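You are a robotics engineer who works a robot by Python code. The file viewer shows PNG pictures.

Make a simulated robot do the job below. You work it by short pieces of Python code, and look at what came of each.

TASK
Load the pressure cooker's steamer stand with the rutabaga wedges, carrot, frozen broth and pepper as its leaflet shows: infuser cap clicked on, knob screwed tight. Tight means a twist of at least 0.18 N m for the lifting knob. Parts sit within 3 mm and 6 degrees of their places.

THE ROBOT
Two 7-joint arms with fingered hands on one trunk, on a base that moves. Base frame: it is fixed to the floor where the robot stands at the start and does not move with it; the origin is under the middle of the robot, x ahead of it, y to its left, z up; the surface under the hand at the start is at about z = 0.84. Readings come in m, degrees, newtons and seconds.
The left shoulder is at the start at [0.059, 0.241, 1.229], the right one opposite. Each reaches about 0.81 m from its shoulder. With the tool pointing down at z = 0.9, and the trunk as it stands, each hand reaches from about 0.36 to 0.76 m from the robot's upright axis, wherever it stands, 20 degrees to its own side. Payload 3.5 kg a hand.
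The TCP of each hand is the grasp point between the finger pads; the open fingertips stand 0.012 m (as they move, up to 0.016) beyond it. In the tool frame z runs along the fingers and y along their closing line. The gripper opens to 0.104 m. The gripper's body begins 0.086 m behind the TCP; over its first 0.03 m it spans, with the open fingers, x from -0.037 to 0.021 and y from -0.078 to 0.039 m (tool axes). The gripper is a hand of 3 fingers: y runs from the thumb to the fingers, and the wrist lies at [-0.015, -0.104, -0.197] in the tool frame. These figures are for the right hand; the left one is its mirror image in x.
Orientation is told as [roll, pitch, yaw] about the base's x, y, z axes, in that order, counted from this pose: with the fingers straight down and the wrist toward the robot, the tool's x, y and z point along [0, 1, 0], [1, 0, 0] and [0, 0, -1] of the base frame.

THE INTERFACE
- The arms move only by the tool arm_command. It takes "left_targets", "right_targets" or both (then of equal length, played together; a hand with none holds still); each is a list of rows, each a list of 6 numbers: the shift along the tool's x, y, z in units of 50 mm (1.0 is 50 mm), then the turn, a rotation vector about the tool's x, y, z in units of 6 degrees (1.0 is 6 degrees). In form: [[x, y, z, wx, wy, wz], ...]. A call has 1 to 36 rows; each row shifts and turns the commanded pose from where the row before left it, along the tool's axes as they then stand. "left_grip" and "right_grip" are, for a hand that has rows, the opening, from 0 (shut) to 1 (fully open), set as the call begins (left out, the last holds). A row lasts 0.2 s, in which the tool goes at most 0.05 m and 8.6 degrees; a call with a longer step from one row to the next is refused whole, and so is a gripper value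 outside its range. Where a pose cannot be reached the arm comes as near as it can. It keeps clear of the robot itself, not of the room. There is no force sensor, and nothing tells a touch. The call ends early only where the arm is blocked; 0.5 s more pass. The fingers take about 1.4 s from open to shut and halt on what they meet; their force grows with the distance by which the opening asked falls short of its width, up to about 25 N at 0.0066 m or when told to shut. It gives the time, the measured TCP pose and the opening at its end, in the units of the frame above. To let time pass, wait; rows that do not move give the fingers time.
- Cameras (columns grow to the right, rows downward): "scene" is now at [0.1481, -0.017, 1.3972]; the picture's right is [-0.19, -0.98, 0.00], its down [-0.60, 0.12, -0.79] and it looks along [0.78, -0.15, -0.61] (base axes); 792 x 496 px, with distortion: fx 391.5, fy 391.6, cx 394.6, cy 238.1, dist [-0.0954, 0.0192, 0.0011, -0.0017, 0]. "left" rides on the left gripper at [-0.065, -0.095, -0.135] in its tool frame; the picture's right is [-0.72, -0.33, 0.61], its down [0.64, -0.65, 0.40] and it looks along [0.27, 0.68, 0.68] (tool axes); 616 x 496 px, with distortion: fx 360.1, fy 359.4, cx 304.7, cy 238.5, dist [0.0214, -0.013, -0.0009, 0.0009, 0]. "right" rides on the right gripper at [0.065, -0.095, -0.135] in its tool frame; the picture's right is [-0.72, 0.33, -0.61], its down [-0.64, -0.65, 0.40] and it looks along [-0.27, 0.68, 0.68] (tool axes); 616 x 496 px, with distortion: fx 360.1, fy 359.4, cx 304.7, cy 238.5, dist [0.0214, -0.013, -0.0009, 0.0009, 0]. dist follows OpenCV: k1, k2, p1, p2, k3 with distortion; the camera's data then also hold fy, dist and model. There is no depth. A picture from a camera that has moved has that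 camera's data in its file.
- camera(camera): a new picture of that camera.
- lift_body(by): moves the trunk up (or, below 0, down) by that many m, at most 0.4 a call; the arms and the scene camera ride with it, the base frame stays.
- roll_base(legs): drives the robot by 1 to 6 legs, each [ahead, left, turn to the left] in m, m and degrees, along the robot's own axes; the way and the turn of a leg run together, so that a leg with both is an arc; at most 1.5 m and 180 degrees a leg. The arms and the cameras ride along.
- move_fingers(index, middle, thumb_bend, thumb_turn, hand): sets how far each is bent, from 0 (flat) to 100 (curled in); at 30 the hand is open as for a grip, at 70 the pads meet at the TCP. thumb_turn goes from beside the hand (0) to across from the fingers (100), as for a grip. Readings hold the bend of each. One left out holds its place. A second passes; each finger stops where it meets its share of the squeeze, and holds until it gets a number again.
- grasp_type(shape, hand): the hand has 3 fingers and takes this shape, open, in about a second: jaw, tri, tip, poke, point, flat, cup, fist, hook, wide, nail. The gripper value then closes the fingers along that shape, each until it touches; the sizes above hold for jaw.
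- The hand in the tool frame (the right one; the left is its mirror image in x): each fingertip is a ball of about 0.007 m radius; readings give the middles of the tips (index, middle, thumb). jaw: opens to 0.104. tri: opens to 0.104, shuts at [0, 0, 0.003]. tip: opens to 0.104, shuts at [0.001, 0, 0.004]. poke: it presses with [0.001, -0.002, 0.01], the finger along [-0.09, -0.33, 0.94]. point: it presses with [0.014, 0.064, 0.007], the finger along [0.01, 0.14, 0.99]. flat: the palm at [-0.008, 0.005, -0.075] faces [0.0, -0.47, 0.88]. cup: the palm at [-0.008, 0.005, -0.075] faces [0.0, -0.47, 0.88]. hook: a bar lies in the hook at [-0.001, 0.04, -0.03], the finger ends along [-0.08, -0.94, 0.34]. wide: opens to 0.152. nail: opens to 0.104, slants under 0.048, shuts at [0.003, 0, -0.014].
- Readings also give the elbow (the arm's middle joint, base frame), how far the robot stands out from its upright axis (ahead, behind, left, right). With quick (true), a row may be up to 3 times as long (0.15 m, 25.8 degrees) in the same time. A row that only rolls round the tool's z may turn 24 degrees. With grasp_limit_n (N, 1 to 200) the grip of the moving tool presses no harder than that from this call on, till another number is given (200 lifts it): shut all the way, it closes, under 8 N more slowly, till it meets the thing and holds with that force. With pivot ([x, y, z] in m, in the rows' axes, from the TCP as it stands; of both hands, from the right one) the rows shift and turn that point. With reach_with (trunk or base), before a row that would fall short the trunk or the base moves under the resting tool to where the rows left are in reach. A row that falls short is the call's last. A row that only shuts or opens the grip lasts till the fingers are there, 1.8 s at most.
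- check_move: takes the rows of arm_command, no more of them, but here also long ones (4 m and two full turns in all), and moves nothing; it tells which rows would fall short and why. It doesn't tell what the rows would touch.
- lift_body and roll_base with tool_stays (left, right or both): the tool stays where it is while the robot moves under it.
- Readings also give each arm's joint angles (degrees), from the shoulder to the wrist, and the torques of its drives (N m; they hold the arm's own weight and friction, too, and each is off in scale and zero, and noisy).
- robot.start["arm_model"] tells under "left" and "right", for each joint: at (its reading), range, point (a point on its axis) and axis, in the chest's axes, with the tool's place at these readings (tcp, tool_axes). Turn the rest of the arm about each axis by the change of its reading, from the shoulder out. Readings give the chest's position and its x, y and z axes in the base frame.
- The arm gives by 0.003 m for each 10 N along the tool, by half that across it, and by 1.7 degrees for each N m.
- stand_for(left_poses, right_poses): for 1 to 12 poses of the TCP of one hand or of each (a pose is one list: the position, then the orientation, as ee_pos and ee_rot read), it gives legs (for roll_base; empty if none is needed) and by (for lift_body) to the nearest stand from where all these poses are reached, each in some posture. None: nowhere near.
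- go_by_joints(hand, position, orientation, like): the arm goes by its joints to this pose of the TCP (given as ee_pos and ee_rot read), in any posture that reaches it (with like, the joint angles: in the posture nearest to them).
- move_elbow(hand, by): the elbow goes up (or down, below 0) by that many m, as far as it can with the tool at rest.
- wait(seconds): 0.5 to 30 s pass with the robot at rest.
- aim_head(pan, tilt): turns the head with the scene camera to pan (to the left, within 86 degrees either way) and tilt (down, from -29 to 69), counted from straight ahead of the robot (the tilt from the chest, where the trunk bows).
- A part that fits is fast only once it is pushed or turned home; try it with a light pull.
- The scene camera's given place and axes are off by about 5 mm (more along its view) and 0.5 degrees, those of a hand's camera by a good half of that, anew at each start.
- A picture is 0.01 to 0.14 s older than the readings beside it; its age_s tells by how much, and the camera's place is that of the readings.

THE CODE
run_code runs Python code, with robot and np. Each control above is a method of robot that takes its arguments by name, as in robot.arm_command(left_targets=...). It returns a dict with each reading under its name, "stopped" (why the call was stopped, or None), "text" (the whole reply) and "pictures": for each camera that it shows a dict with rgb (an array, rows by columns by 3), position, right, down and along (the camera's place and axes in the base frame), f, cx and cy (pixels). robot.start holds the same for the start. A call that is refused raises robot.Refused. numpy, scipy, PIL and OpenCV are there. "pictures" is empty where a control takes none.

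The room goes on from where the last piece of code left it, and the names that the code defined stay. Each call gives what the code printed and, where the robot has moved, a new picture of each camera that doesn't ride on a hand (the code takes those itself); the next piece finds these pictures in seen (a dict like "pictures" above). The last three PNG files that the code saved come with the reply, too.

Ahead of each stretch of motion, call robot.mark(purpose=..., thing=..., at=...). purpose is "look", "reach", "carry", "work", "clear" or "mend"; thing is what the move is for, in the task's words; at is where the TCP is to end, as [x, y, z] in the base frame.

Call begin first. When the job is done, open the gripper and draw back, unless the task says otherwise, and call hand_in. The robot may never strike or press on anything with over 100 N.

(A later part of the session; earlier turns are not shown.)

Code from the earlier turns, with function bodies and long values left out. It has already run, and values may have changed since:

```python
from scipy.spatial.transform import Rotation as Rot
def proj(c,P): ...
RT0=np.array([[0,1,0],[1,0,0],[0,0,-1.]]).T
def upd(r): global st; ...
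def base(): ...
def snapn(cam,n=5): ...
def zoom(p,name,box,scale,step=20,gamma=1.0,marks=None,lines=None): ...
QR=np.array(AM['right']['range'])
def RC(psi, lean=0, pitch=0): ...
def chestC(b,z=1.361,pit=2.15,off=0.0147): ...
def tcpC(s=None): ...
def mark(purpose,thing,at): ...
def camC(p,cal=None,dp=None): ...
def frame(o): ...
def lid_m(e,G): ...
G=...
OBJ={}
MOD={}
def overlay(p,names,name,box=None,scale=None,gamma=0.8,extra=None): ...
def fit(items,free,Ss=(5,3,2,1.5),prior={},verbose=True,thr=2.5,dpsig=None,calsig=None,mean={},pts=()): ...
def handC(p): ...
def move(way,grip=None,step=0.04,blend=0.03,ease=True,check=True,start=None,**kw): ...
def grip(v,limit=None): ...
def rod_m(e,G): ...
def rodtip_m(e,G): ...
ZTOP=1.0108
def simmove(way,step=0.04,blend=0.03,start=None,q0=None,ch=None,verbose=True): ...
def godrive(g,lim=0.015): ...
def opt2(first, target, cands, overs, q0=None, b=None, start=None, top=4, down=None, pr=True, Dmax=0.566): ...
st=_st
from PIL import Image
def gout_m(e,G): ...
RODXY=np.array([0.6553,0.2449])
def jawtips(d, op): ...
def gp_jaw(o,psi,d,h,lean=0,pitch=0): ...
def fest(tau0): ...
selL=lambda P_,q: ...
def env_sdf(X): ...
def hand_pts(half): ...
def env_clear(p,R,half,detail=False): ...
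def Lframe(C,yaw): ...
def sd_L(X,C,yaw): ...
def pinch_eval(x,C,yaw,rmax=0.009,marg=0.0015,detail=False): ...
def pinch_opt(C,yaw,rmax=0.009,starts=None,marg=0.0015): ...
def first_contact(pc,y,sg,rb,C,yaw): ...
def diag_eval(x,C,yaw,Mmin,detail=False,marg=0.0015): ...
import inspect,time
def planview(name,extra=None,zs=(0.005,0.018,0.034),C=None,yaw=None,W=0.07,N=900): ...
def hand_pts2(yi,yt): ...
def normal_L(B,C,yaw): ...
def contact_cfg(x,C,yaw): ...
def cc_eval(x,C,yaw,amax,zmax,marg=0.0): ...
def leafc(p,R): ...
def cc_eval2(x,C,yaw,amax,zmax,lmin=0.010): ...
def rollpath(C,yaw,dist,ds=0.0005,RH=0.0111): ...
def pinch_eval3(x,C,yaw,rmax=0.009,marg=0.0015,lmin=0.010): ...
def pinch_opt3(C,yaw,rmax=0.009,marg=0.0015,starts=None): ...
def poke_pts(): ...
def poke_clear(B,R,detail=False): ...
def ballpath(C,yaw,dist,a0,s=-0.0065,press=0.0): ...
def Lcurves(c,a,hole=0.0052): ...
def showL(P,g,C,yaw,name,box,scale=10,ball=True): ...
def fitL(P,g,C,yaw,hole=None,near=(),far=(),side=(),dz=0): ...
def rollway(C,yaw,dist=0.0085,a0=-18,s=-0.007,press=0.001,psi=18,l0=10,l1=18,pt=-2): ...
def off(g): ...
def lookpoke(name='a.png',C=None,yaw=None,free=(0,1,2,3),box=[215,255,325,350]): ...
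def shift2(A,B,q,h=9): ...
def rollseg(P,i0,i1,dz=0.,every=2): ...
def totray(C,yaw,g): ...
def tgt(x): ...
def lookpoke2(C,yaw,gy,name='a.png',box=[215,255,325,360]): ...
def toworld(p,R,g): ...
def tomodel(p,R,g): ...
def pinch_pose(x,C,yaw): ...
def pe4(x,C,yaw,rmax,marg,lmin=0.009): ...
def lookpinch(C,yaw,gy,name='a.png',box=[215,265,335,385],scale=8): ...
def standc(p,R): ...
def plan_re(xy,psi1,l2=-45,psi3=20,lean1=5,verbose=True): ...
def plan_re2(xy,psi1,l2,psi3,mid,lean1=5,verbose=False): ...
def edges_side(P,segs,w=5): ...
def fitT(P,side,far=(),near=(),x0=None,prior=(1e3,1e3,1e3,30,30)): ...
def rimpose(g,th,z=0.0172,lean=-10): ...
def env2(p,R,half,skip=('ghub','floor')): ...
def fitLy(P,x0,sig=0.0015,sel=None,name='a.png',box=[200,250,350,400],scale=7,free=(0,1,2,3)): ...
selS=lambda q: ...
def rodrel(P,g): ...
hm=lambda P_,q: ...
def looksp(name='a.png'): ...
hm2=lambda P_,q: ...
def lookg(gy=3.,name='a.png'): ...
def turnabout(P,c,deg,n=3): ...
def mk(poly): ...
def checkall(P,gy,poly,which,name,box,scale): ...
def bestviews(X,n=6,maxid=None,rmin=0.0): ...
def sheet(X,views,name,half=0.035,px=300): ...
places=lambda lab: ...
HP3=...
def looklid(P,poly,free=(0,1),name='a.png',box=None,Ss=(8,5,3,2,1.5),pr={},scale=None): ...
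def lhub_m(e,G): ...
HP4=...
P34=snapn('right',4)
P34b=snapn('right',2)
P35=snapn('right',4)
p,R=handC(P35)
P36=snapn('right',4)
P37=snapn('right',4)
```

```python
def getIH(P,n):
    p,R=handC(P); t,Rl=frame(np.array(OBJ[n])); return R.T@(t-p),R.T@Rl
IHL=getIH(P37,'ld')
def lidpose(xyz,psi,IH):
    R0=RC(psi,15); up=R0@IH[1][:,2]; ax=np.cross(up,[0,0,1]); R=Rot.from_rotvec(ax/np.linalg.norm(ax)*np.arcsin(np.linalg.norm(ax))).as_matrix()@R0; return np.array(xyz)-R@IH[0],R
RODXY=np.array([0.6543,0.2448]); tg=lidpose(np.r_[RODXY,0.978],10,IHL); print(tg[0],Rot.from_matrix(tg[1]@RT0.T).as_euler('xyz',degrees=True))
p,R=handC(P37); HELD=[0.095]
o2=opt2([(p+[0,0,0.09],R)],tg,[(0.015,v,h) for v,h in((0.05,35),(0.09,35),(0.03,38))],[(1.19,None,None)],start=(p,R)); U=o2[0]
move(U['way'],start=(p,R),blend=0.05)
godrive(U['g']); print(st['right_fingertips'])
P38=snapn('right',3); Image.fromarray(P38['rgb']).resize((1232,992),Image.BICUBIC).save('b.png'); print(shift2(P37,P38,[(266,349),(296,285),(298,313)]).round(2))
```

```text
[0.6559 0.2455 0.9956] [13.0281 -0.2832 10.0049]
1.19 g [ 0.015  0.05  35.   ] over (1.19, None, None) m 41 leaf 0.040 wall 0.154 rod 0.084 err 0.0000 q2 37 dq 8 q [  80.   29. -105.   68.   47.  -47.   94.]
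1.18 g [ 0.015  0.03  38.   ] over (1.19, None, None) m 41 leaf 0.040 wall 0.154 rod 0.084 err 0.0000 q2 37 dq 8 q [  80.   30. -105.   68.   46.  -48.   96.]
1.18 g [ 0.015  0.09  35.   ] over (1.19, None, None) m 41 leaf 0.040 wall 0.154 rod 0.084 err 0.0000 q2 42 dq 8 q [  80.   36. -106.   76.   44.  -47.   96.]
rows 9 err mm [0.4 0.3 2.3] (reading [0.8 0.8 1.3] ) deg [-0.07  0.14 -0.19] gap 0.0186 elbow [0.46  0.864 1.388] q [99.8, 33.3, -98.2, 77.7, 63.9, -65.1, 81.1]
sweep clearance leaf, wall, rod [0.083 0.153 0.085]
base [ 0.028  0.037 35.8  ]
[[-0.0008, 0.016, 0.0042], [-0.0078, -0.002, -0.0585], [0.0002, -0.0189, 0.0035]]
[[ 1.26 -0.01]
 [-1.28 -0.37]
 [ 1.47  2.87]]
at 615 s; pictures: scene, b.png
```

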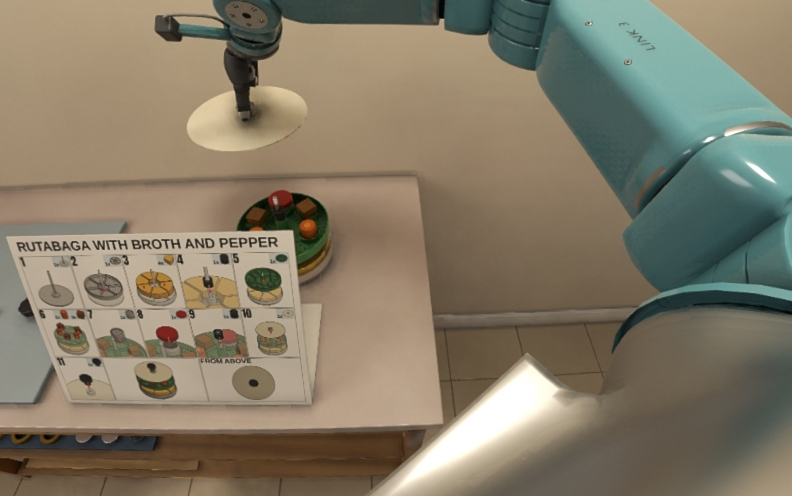

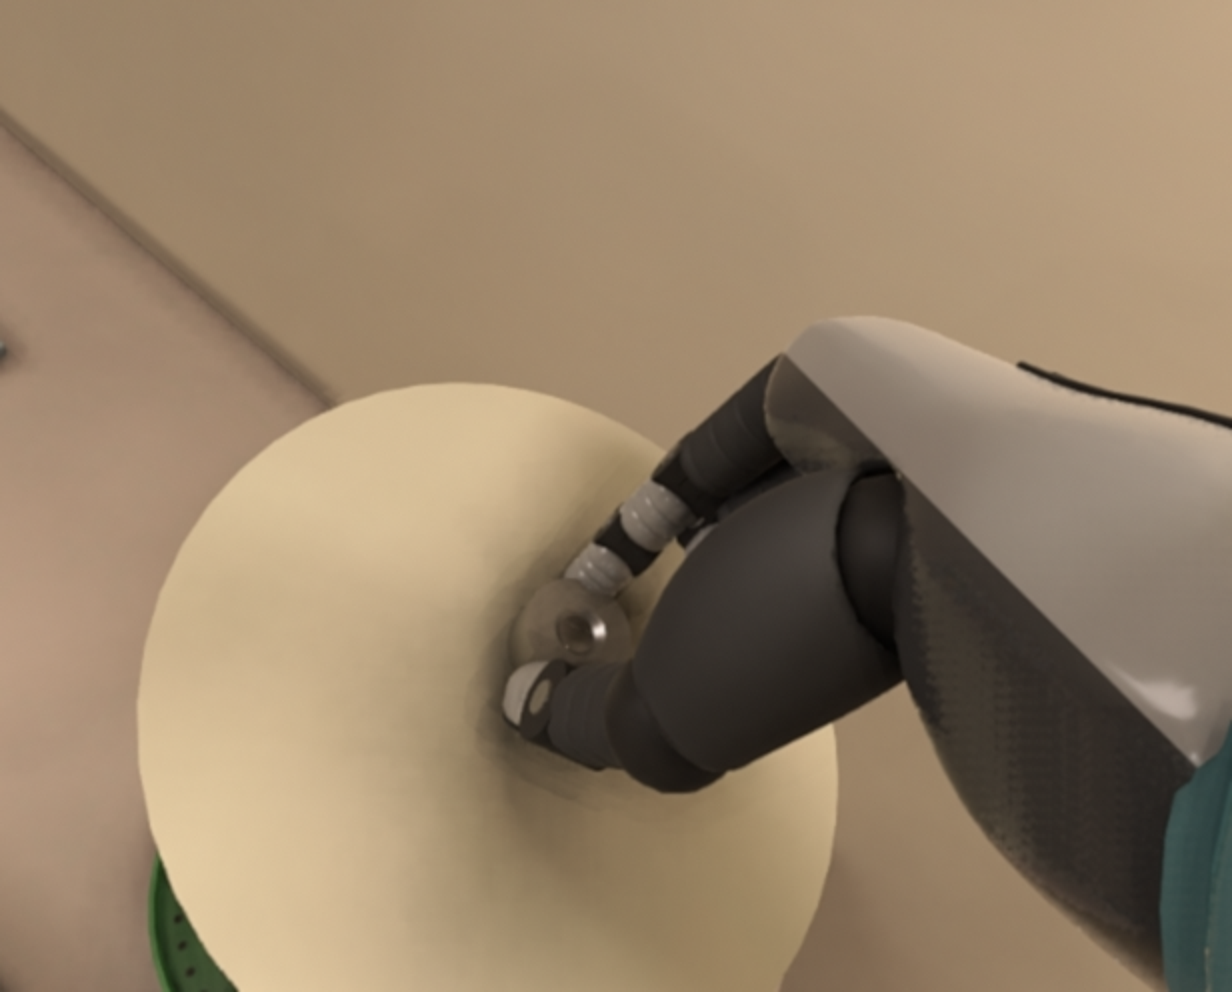

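```python
def setIH(P,n,IH):
    p,R=handC(P); t=p+R@IH[0]; Rl=R@IH[1]; up=Rl[:,2]; OBJ[n]=[*t,0.,float(np.degrees(-np.arcsin(up[1]))),float(np.degrees(np.arcsin(up[0])))]
setIH(P38,'ld',IHL); o=looklid(P38,HP4,free=(0,1,2,4,5),name=None,Ss=(5,3,2,1.5),pr={('ld',4):2,('ld',5):2}); IHL=getIH(P38,'ld'); print(IHL[0]*1000)
S38=snapn('scene',8)
LEAFP=np.array([(0,228),(297,226),(312,400),(0,410)],np.float32)
def scenefit(S,leaf,lid=True,name='a.png',box=[175,75,345,295],scale=5,gz=0.9175,lz=None):
    sel0=mk(leaf); OBJ['gS']=[0.6543,0.2452,gz,9.9,0.,0.]; MOD['gS']=gout_m
    OBJ['lS']=list(OBJ['ld']); MOD['lS']=lid_m
    fit([(S,'lS',lid_m)],[('lS',0),('lS',1)],Ss=(5,3,2,1.5),prior={('lS',0):0.005,('lS',1):0.005})
    c=camC(S); t,Rl=frame(np.array(OBJ['lS'])); a=np.linspace(0,6.283,60); lp=proj(c,t+np.c_[0.09*np.cos(a),0.09*np.sin(a),0*a]@Rl.T).astype(np.float32); sel1=mk(lp)
    sel=lambda P_,q:sel0(P_,q)&sel1(P_,q)
    fit([(S,'gS',gout_m,sel)],[('gS',0),('gS',1)],Ss=(5,3,2,1.5),prior={('gS',0):0.005,('gS',1):0.005})
    print('scene: lid minus its hand-cam place',((np.array(OBJ['lS'][:2])-OBJ['ld'][:2])*1000).round(1),'lid minus tray',((np.array(OBJ['lS'][:2])-OBJ['gS'][:2])*1000).round(1),'| hand-cam: lid minus RODXY',((np.array(OBJ['ld'][:2])-RODXY)*1000).round(1),'above rod tip %.1f'%((OBJ['ld'][2]-ZTOP)*1000))
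    overlay(S,['lS','gS'],name,box=box,scale=scale,gamma=0.8)
scenefit(S38,LEAFP)
```

```text
ld0=662.96(0.10) ld1=249.46(0.11) ld2=1174.32(0.15) ld4=0.43(0.17) ld5=0.48(0.18)
  n,med 260:ld:35:0.08 260:ld:14:0.37
hub grip point minus pinch mm [-0.7 -1.6 -0.5] tool [-1.5 -1.   0.2]
[-4.5446 -1.5845 17.4253]
lS0=663.77(0.28) lS1=250.51(0.23)
  n,med 261:lS:63:0.12
gS0=654.01(0.45) gS1=246.32(0.40)
  n,med 261:gS:35:0.17
scene: lid minus its hand-cam place [0.8 1. ] lid minus tray [9.8 4.2] | hand-cam: lid minus RODXY [8.7 4.7] above rod tip 163.5
at 615 s; pictures: a.png
```

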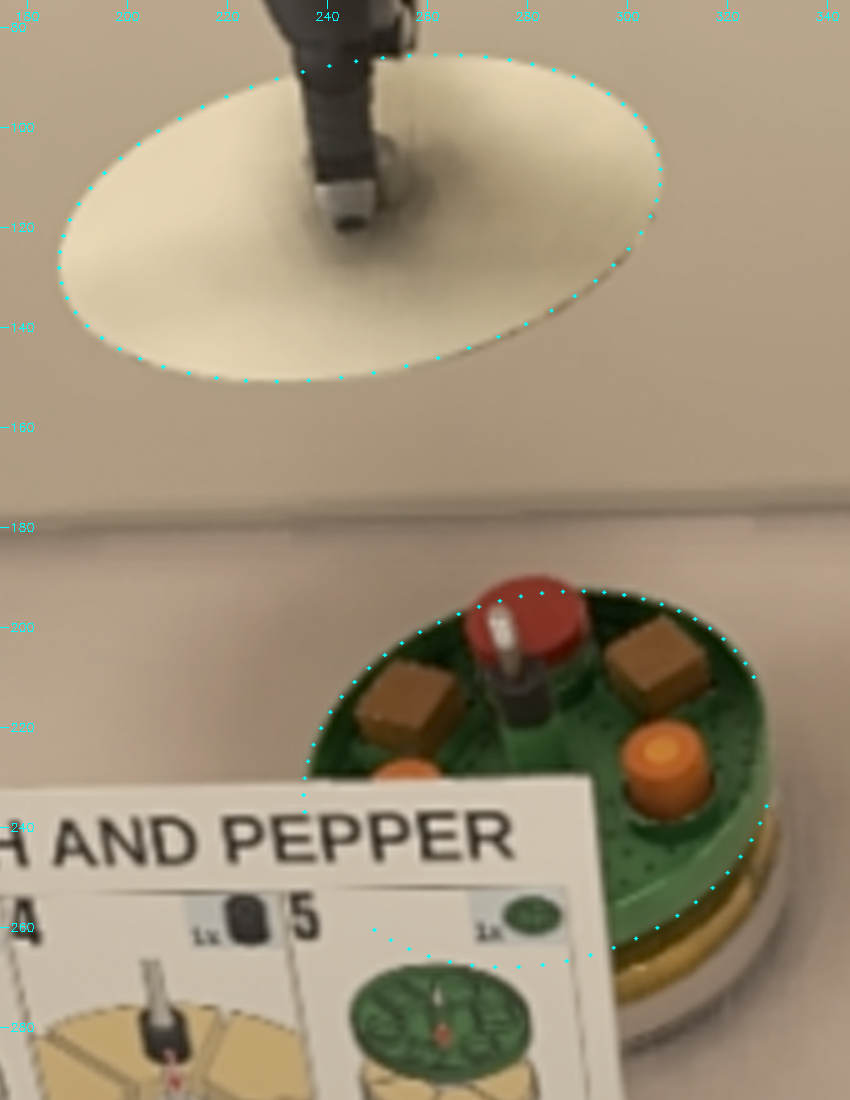

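```python
pt,Rt=lidpose(np.r_[RODXY,ZTOP+0.008],10,IHL); way=[(pt+[0,0,0.06],Rt),(pt,Rt)]; simmove(way,start=handC(P38))
move(way,step=0.03,start=handC(P38))
def looklid2(name='a.png',box=[205,140,345,295]):
    P=snapn('right',3); setIH(P,'ld',IHL); looklid(P,HP4,free=(0,1,2,4,5),name=None,Ss=(6,4,3,2,1.5),pr={('ld',4):3,('ld',5):3}); S=snapn('scene',8); scenefit(S,LEAFP,name=name,box=box,scale=6.5); print('reading minus handC',((tcpC()[0]-handC(P)[0])*1000).round(1),'in hand',(getIH(P,'ld')[0]*1000).round(1)); return P,S
P39,S39=looklid2()
```

```text
sim q [  85.   31. -104.   76.   48.  -54.   95.] err 0.0000 margin 42 (j3) leaf 0.070 wall 0.175 q2max 33 dq 4 elb [ 0.49 -0.09  1.32]
rows 7 err mm [-0.4  1.8  0.6] (reading [0.2 2.8 0.9] ) deg [-0.17  0.27  0.01] gap 0.0186 elbow [ 0.492 -0.08   1.316] q [84.1, 30.4, -102.6, 74.4, 48.2, -54.5, 93.7]
ld0=653.77(0.12) ld1=246.47(0.14) ld2=1019.38(0.18) ld4=0.18(0.22) ld5=0.47(0.17)
  n,med 262:ld:34:0.11 262:ld:12:0.36
hub grip point minus pinch mm [-0.7 -1.8 -0.5] tool [-1.7 -1.   0.1]
lS0=653.87(0.33) lS1=247.06(0.26)
  n,med 263:lS:60:0.25
gS0=654.07(0.78) gS1=246.76(0.51)
  n,med 263:gS:12:0.10
scene: lid minus its hand-cam place [0.1 0.6] lid minus tray [-0.2  0.3] | hand-cam: lid minus RODXY [-0.5  1.7] above rod tip 8.6
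reading minus handC [0.6 1.  0.3] in hand [-4.6 -1.7 17.4]
at 617 s; pictures: scene, a.png
```

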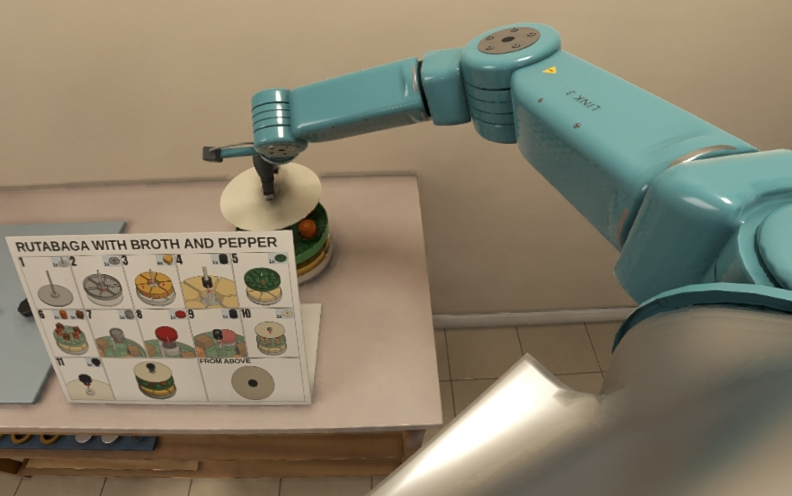

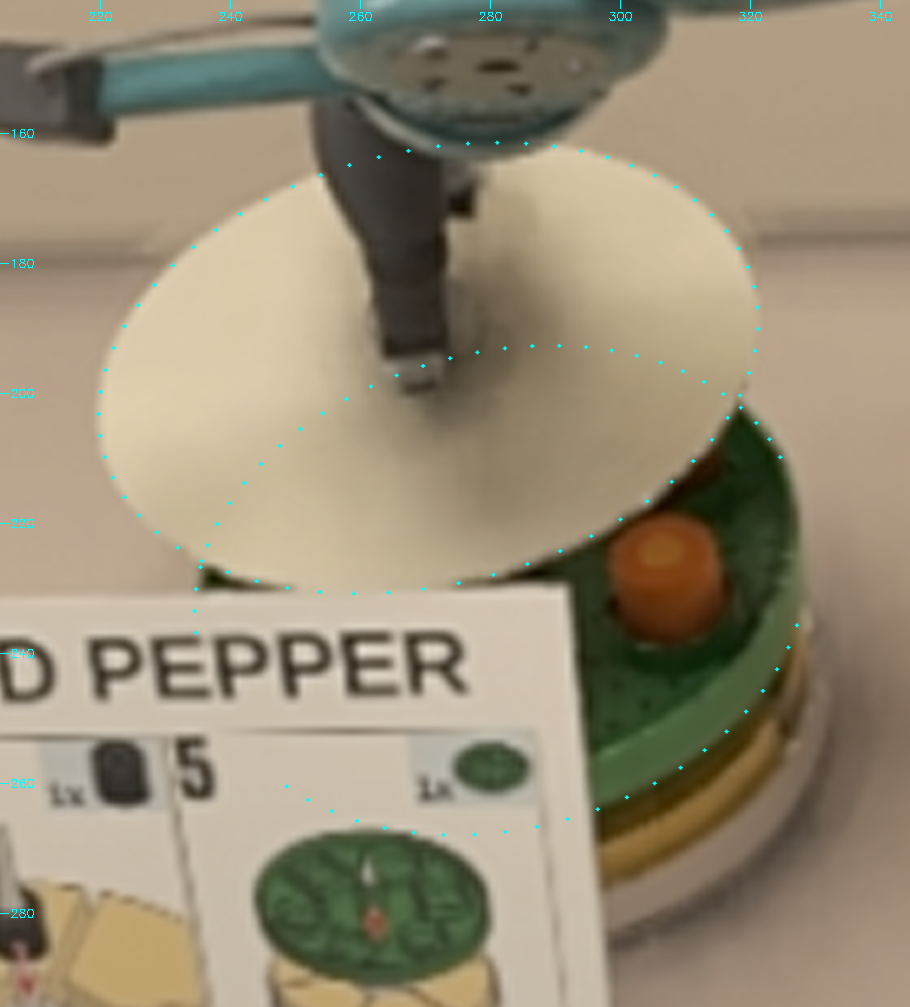

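```python
p,R=handC(P39); move([(p+[0.0003,-0.0011,-0.005],R),(p+[0.0003,-0.0011,-0.018],R)],step=0.004,blend=0.002,start=(p,R))
P40,S40=looklid2(); zoom(P40,'b.png',[235,265,335,365],9,gamma=0.8);
```

```text
rows 6 err mm [-0.7  0.6 -0.4] (reading [-0.7  0.8 -0.8] ) deg [-0.04 -0.07 -0.05] gap 0.0186 elbow [ 0.49  -0.078  1.306] q [82.8, 29.6, -104.2, 72.6, 47.1, -52.2, 95.1]
ld0=653.47(0.11) ld1=245.85(0.14) ld2=1000.96(0.19) ld4=0.27(0.22) ld5=0.44(0.18)
  n,med 264:ld:34:0.09 264:ld:12:0.30
hub grip point minus pinch mm [-0.7 -1.9 -0.5] tool [-1.8 -1.   0.1]
lS0=654.16(0.40) lS1=245.42(0.27)
  n,med 265:lS:58:0.26
gS0=654.29(1.06) gS1=246.61(0.70)
  n,med 265:gS:10:0.10
scene: lid minus its hand-cam place [ 0.7 -0.4] lid minus tray [-0.1 -1.2] | hand-cam: lid minus RODXY [-0.8  1. ] above rod tip -9.8
reading minus handC [-0.   0.2 -0.4] in hand [-4.7 -1.6 17.4]
at 619 s; pictures: scene, a.png, b.png
```

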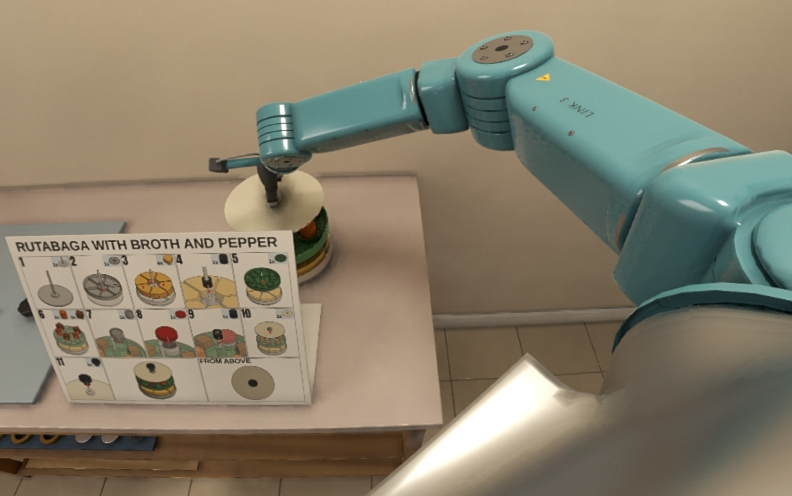

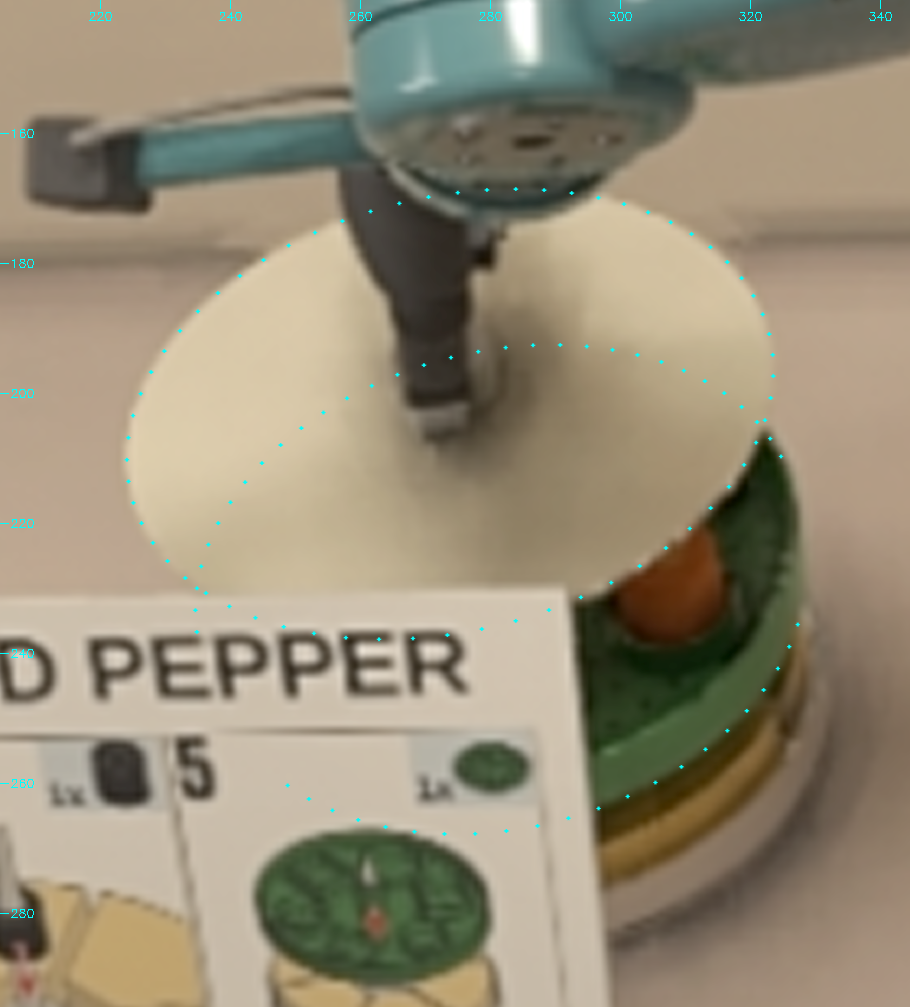

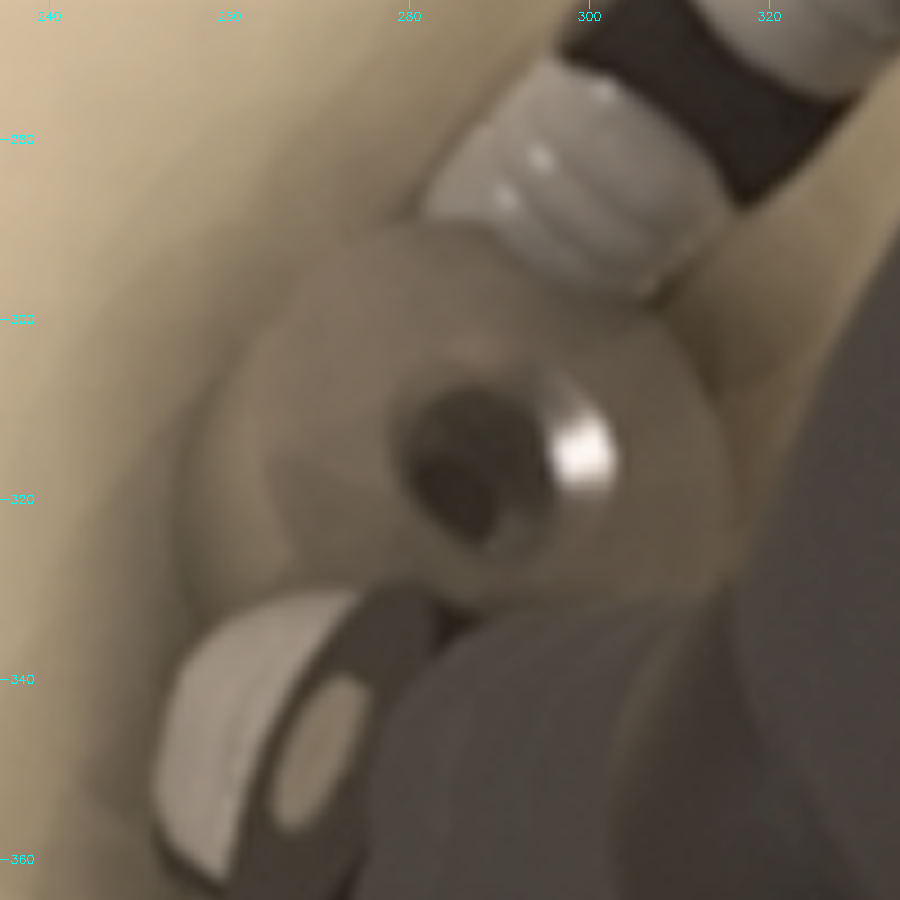

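```python
tau0=np.array(st['right_joint torques'])
p,R=handC(P40); move([(p+[0,0,-0.0235],R)],step=0.007,start=(p,R))
P41,S41=looklid2(); zoom(P41,'b.png',[235,250,335,365],9,gamma=0.8); print(fest(tau0).round(1))
```

```text
rows 5 err mm [ 0.7 -1.2 -0.8] (reading [ 0.8 -1.1 -1.6] ) deg [ 0.06 -0.03  0.01] gap 0.0185 elbow [ 0.49  -0.078  1.295] q [80.0, 28.4, -104.2, 69.8, 45.0, -50.1, 95.8]
ld0=654.43(0.12) ld1=244.70(0.14) ld2=976.82(0.21) ld4=0.12(0.23) ld5=0.03(0.19)
  n,med 266:ld:34:0.12 266:ld:12:0.37
hub grip point minus pinch mm [-0.5 -1.8 -0.4] tool [-1.8 -0.8  0. ]
lS0=655.65(0.39) lS1=245.61(0.28)
  n,med 267:lS:57:0.27
gS0=654.75(1.54) gS1=246.31(1.08)
  n,med 267:gS:9:0.08
scene: lid minus its hand-cam place [1.2 0.9] lid minus tray [ 0.9 -0.7] | hand-cam: lid minus RODXY [ 0.1 -0.1] above rod tip -34.0
reading minus handC [ 0.1  0.1 -0.8] in hand [-4.7 -1.4 17.3]
[-1.3 -0.9 -0.6]
at 620 s; pictures: scene, a.png, b.png
```

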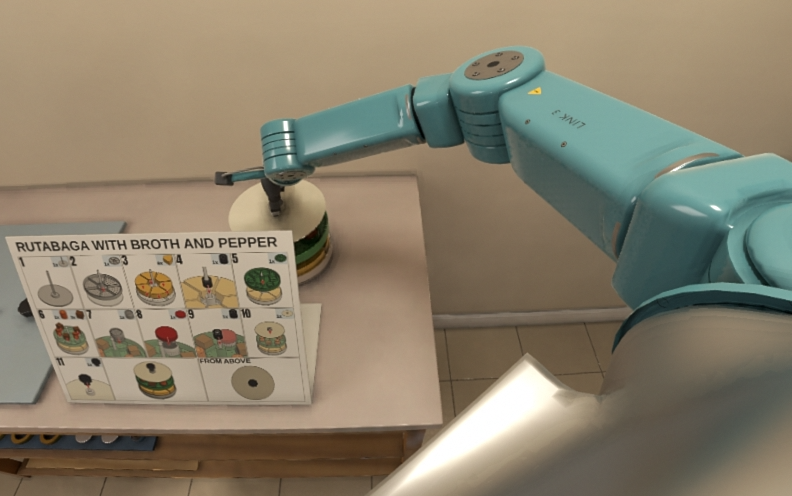

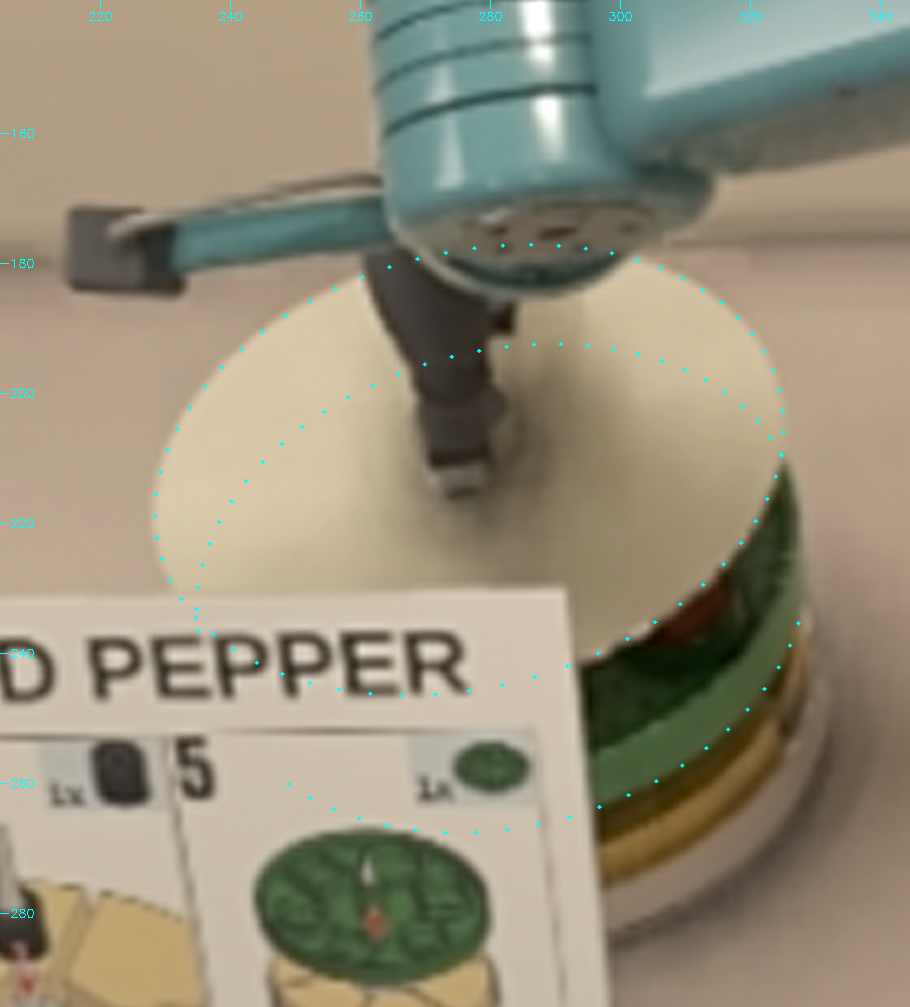

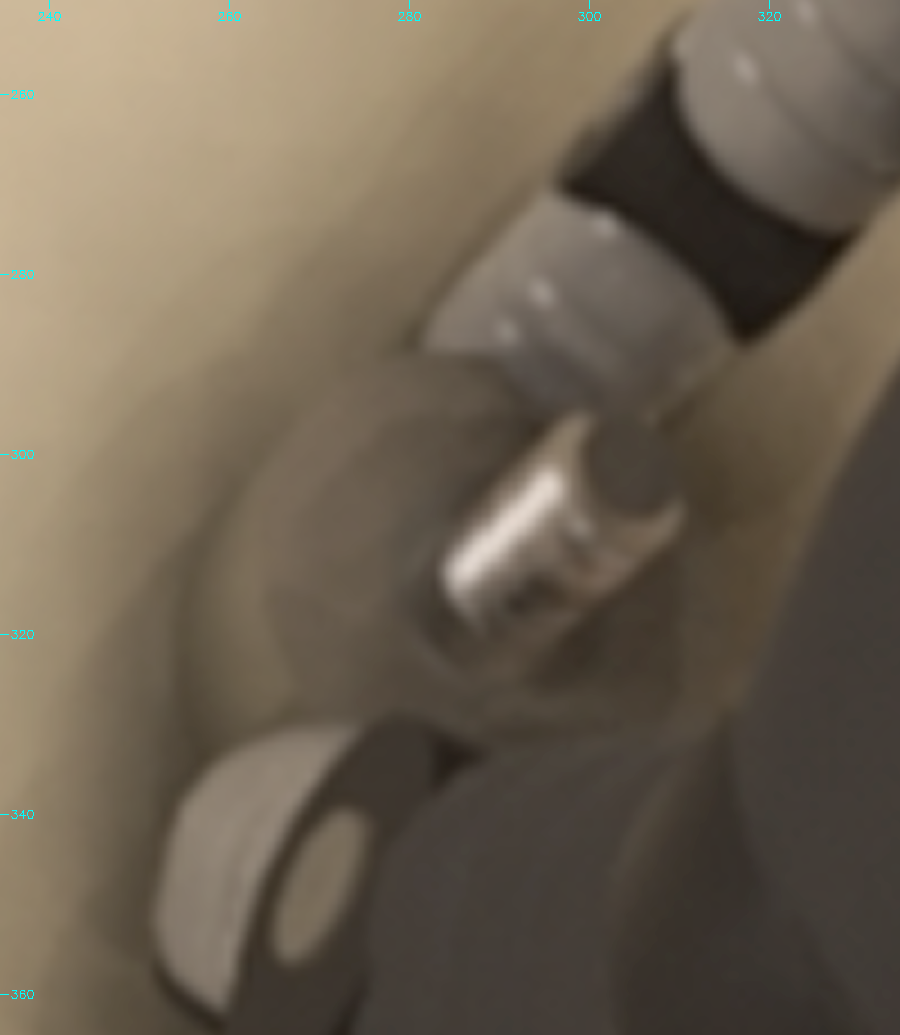

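```python
mark('clear','lid',handC(P41)[0]+[0,0,0.19])
grip(0.4)
P42=snapn('right',4); o42=looklid(P42,HP3,free=(0,1,2,4,5),box=[225,250,345,380],Ss=(4,3,2,1.5),pr={('ld',4):3,('ld',5):3}); print(handC(P42)[0]-handC(P41)[0])
OBJ['stand']=[o42[0],o42[1],ZTOP-G['r_h']-0.001,0,0,0]
fit([(P42,'stand',rod_m,lambda P_,q:P_[:,2]>0.999),(P42,'stand',rodtip_m)],[('stand',0),('stand',1),('stand',2)],Ss=(3,2,1.5),prior={('stand',0):0.0005,('stand',1):0.0005,('stand',2):0.002})
print('rod top',OBJ['stand'][2]+G['r_h'],'above hub top',(OBJ['stand'][2]+G['r_h']-o42[2]-G['lh_h'])*1000)
overlay(P42,[('stand',rod_m),('stand',rodtip_m),('ld',lhub_m)],'b.png',box=[245,270,335,360],scale=11,gamma=0.8);
```

```text
gap 0.0451 bend [54.0, 93.0, 51.0, 100.0] tips [[-0.0001, 0.0291, 0.0038], [-0.0088, -0.0039, -0.0474], [0.0001, -0.0316, 0.0027]]
ld0=654.13(0.12) ld1=243.57(0.16) ld2=977.66(0.24) ld4=0.03(0.23) ld5=-0.85(0.22)
  n,med 268:ld:33:0.13 268:ld:12:0.51
hub grip point minus pinch mm [-0.2 -1.7  0.5] tool [-1.5 -0.5 -0.8]
[-0.0008 -0.0012 -0.    ]
stand0=654.25(0.47) stand1=243.74(0.25) stand2=841.80(0.70)
  n,med 268:stand:0:-1.00 268:stand:7:0.31
rod top 1.0110727533235409 above hub top 15.81362549262054
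at 622 s; pictures: scene, a.png, b.png
```

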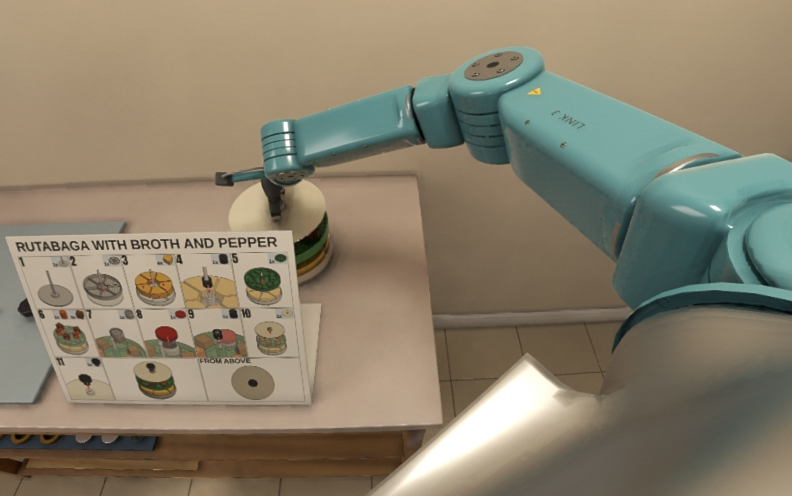

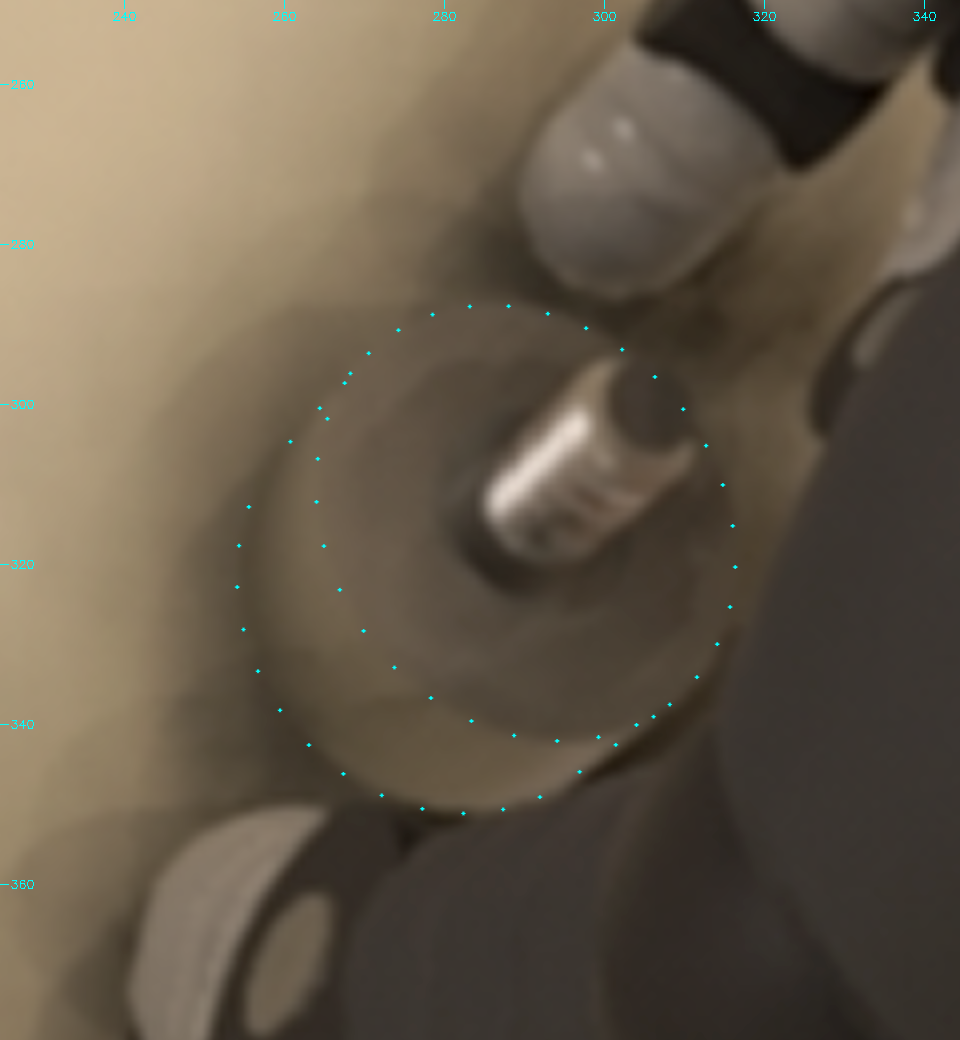

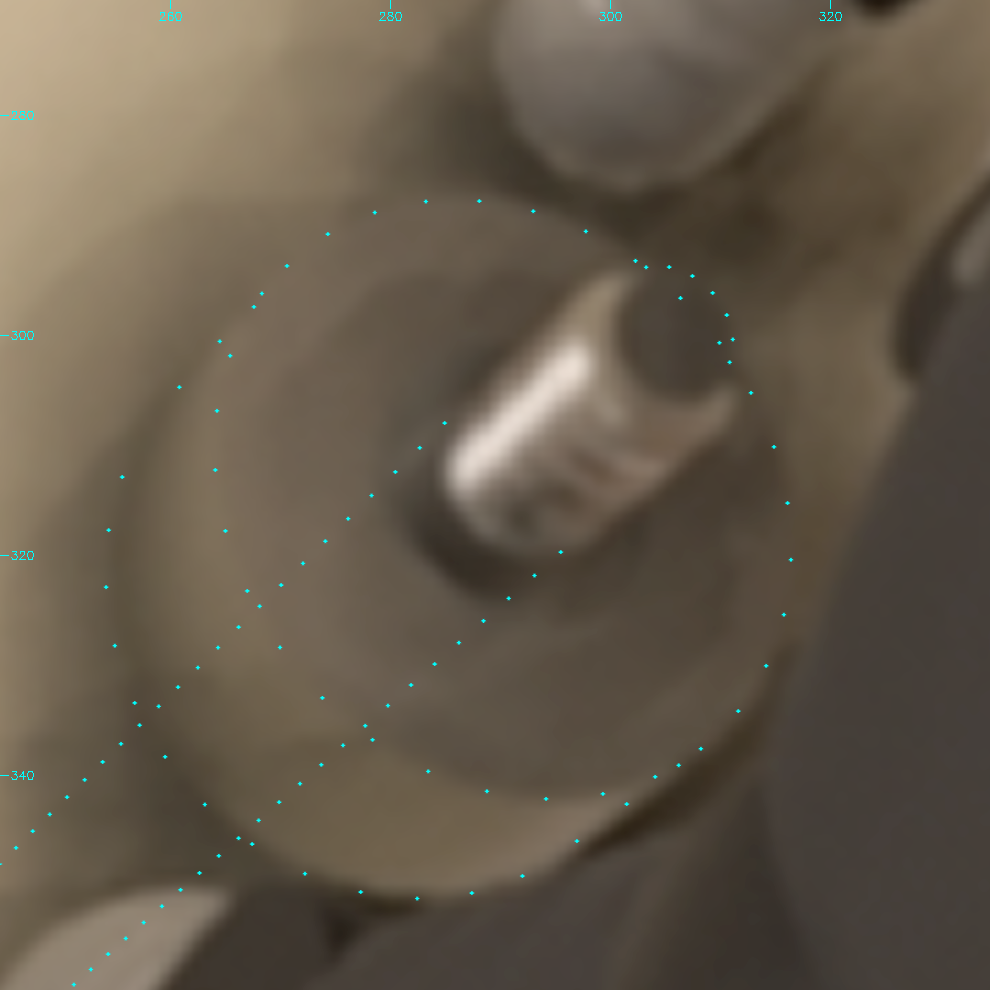

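```python
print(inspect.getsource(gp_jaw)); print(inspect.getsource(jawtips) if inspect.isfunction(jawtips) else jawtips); print(QR.round())
KJ=np.array([-0.002,-0.0005,0.0035])
def kpose(c,psi,lean=0,pitch=0,K=None): R=RC(psi,lean,pitch); return np.array(c)-R@(KJ if K is None else K),R
cK=np.r_[RODXY,0.995+0.025]; p,R=handC(P42)
for g in(base(),(0.015,0.0,35),(0.015,0.10,35),(0.015,0.0,45),(0.015,0.12,20),(-0.03,0.05,35)):
    ch=chestC(np.array(g,float)); s0=simmove([kpose(cK,10)],start=(p,R),ch=ch,verbose=False); txt=[]
    for end in(170,-80):
        q=s0['q']; a=10; ok=10
        for b in np.arange(10,end+np.sign(end),10*np.sign(end))[1:]:
            s=simmove([kpose(cK,(a+b)/2),kpose(cK,b)],start=kpose(cK,a),q0=q,ch=ch,verbose=False); a=b
            if s['m']<12 or s['err']>0.001 or s['leaf']<0.02 or s['dq']>14: break
            q=s['q']; ok=b
        txt.append((int(ok),'j',s['j'],round(s['m']),float(s['leaf']),round(s['dq']),q.round().astype(int).tolist()))
    print(np.round(g,3),txt)
```

```text
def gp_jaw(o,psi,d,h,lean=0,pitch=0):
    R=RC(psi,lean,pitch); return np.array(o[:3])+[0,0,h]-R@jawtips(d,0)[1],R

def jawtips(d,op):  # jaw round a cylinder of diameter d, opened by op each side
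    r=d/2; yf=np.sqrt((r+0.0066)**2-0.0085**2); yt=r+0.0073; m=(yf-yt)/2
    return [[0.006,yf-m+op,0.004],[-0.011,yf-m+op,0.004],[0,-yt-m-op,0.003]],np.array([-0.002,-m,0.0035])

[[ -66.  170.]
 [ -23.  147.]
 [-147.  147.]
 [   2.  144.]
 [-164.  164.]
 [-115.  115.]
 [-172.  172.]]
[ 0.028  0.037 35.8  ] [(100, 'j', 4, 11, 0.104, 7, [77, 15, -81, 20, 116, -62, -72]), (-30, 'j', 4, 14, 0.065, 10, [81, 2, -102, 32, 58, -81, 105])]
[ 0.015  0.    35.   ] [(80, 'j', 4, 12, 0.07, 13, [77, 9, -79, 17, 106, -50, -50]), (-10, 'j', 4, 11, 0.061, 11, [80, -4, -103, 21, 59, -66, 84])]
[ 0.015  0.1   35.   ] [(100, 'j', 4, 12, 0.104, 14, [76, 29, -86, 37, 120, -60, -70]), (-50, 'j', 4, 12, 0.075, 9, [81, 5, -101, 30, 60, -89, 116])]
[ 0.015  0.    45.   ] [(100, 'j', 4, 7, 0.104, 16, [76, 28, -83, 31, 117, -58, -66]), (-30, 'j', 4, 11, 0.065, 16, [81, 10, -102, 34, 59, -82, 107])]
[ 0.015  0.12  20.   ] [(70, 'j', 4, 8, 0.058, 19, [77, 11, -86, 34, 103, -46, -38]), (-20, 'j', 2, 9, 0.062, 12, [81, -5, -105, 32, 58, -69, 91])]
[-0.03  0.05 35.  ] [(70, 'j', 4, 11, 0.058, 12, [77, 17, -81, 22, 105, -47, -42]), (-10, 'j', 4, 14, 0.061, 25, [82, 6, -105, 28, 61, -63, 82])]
at 622 s; pictures: none, as the robot has not moved
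```

```python
def rng(g,qs,lean=0,mm=15):
    ch=chestC(np.array(g,float)); s0=simmove([kpose(cK,10,lean)],start=qs[1],q0=qs[0],ch=ch,verbose=False); txt=[]
    for end in(190,-110):
        q=s0['q']; a=10; ok=10
        for b in np.arange(10,end+np.sign(end),10*np.sign(end))[1:]:
            s=simmove([kpose(cK,(a+b)/2,lean),kpose(cK,b,lean)],start=kpose(cK,a,lean),q0=q,ch=ch,verbose=False); a=b
            if s['m']<mm or s['err']>0.001 or s['leaf']<0.025 or s['dq']>14 or s['wall']<0.03 or s['q2']>75: break
            q=s['q']; ok=b
        txt.append((int(ok),'j',s['j'],round(s['m']),float(s['leaf']),round(s['dq']),q.round().astype(int).tolist()))
    print(np.round(g,3),txt)
for g in((0.015,0.16,35),(0.015,0.22,35),(0.015,0.28,35),(0.015,0.15,45),(0.015,0.22,45),(0.015,0.26,22),(0.015,0.34,22)): rng(g,(st['right_joint angles'],(p,R)))
```

```text
[ 0.015  0.16  35.   ] [(120, 'j', 4, 12, 0.101, 14, [77, 24, -88, 17, 128, -80, -100]), (-70, 'j', 4, 12, 0.092, 15, [80, 12, -98, 34, 64, -98, 130])]
[ 0.015  0.22  35.   ] [(50, 'j', 3, 28, 0.046, 14, [93, 59, -118, 89, 71, -28, 30]), (-60, 'j', 6, 15, 0.084, 4, [82, 31, -101, 66, 61, -97, 133])]
[ 0.015  0.28  35.   ] [(50, 'j', 3, 28, 0.046, 15, [94, 68, -119, 93, 76, -26, 19]), (-70, 'j', 6, 12, 0.094, 4, [82, 39, -100, 71, 63, -100, 140])]
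[ 0.015  0.15  45.   ] [(60, 'j', 3, 29, 0.05, 15, [93, 65, -118, 90, 77, -27, 20]), (-60, 'j', 6, 13, 0.084, 4, [81, 35, -99, 65, 63, -100, 138])]
[ 0.015  0.22  45.   ] [(20, 'j', 3, 35, 0.041, 6, [87, 73, -111, 105, 40, -53, 81]), (-60, 'j', 6, 13, 0.084, 3, [82, 49, -101, 81, 62, -99, 140])]
[ 0.015  0.26  22.   ] [(100, 'j', 4, 14, 0.104, 15, [77, 27, -88, 32, 125, -69, -85]), (-70, 'j', 4, 12, 0.091, 13, [81, 8, -100, 37, 62, -95, 125])]
[ 0.015  0.34  22.   ] [(40, 'j', 3, 29, 0.043, 14, [92, 54, -118, 84, 78, -27, 23]), (-80, 'j', 6, 15, 0.1, 6, [82, 22, -100, 50, 64, -98, 133])]
at 622 s; pictures: none, as the robot has not moved
```

```python
KNP=np.array([0.5154,0.7341,0.8515]); HK=0.0255; DK=0.039; print(jawtips(DK,0))
p,R=handC(P42); HELD=[0.03]
for psi in(-10,10,30,60):
    tg=gp_jaw(KNP,psi,DK,HK); print('psi',psi)
    o=opt2([(p+[0,0,0.08],R)],tg,[(u,v,h) for u in(-0.08,0.0) for v,h in((0.62,35),(0.72,30),(0.82,25),(0.9,15))],[(1.18,None,None),(1.18,10,5)],start=(p,R),top=2)
```

```text
([[0.006, np.float64(0.025738557452149743), 0.004], [-0.011, np.float64(0.025738557452149743), 0.004], [0, np.float64(-0.025738557452149743), 0.003]], array([-0.002 ,  0.0011,  0.0035]))
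psi -10
1.16 g [-0.08  0.62 35.  ] over (1.18, 10, 5) m 35 leaf 0.038 wall 0.185 rod 0.134 err 0.0001 q2 46 dq 7 q [  70.   23. -112.   64.   41.  -64.  115.]
1.13 g [-0.08  0.72 30.  ] over (1.18, 10, 5) m 34 leaf 0.038 wall 0.185 rod 0.139 err 0.0000 q2 57 dq 7 q [  70.   33. -113.   77.   34.  -63.  116.]
psi 10
1.17 g [-0.08  0.62 35.  ] over (1.18, 10, 5) m 34 leaf 0.038 wall 0.185 rod 0.135 err 0.0001 q2 46 dq 6 q [  70.   29. -112.   71.   33.  -53.  104.]
1.17 g [-0.08  0.62 35.  ] over (1.18, None, None) m 34 leaf 0.038 wall 0.185 rod 0.135 err 0.0001 q2 43 dq 6 q [  70.   29. -112.   71.   33.  -53.  104.]
psi 30
0.63 g [-0.08  0.62 35.  ] over (1.18, 10, 5) m 35 leaf 0.021 wall 0.185 rod 0.135 err 0.0001 q2 47 dq 6 q [  70.   35. -111.   73.   30.  -38.   86.]
0.62 g [-0.08  0.62 35.  ] over (1.18, None, None) m 36 leaf 0.021 wall 0.185 rod 0.135 err 0.0000 q2 49 dq 7 q [  69.   35. -110.   73.   30.  -39.   86.]
psi 60
-1.03 g [-0.08  0.9  15.  ] over (1.18, None, None) m 42 leaf -0.022 wall 0.185 rod 0.139 err 0.0000 q2 61 dq 13 q [ 60.  44. -91.  56. 121. -30. -60.]
-1.05 g [-0.08  0.9  15.  ] over (1.18, 10, 5) m 39 leaf -0.022 wall 0.185 rod 0.139 err 0.0000 q2 63 dq 15 q [ 60.  44. -91.  56. 121. -30. -60.]
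at 622 s; pictures: none, as the robot has not moved
```

```python
tg=gp_jaw(KNP,5,DK,HK)
o=opt2([(p+[0,0,0.08],R)],tg,[(u,v,35) for u in(-0.08,-0.05) for v in(0.58,0.63)],[(1.18,None,None)],start=(p,R),top=2); T=o[0]
move([(p+[0,0,0.012],R)]+T['way'],start=(p,R),blend=0.04)
P43=snapn('right',4)
mark('reach','knob',tg[0])
upd(robot.grasp_type(shape='jaw',hand='right'))
godrive(T['g'])
P44=snapn('right',4); Image.fromarray(P44['rgb']).resize((1232,992),Image.BICUBIC).save('b.png'); Image.fromarray(P43['rgb']).resize((1232,992),Image.BICUBIC).save('a.png')
```

```text
1.18 g [-0.08  0.58 35.  ] over (1.18, None, None) m 32 leaf 0.038 wall 0.185 rod 0.133 err 0.0000 q2 34 dq 8 q [  70.   20. -112.   61.   39.  -55.  104.]
1.16 g [-0.05  0.58 35.  ] over (1.18, None, None) m 28 leaf 0.038 wall 0.185 rod 0.141 err 0.0000 q2 34 dq 7 q [  71.   21. -113.   68.   36.  -60.  110.]
rows 6 err mm [ 1.5 -1.   3.6] (reading [ 2.1 -0.9  2.1] ) deg [ 0.21 -0.09 -0.15] gap 0.04 elbow [ 0.497 -0.104  1.402] q [102.8, 34.3, -101.7, 90.4, 61.4, -82.4, 89.7]
sweep clearance leaf, wall, rod [0.051 0.218 0.134]
base [-0.082  0.595 35.2  ]
at 628 s; pictures: scene, b.png, a.png
```

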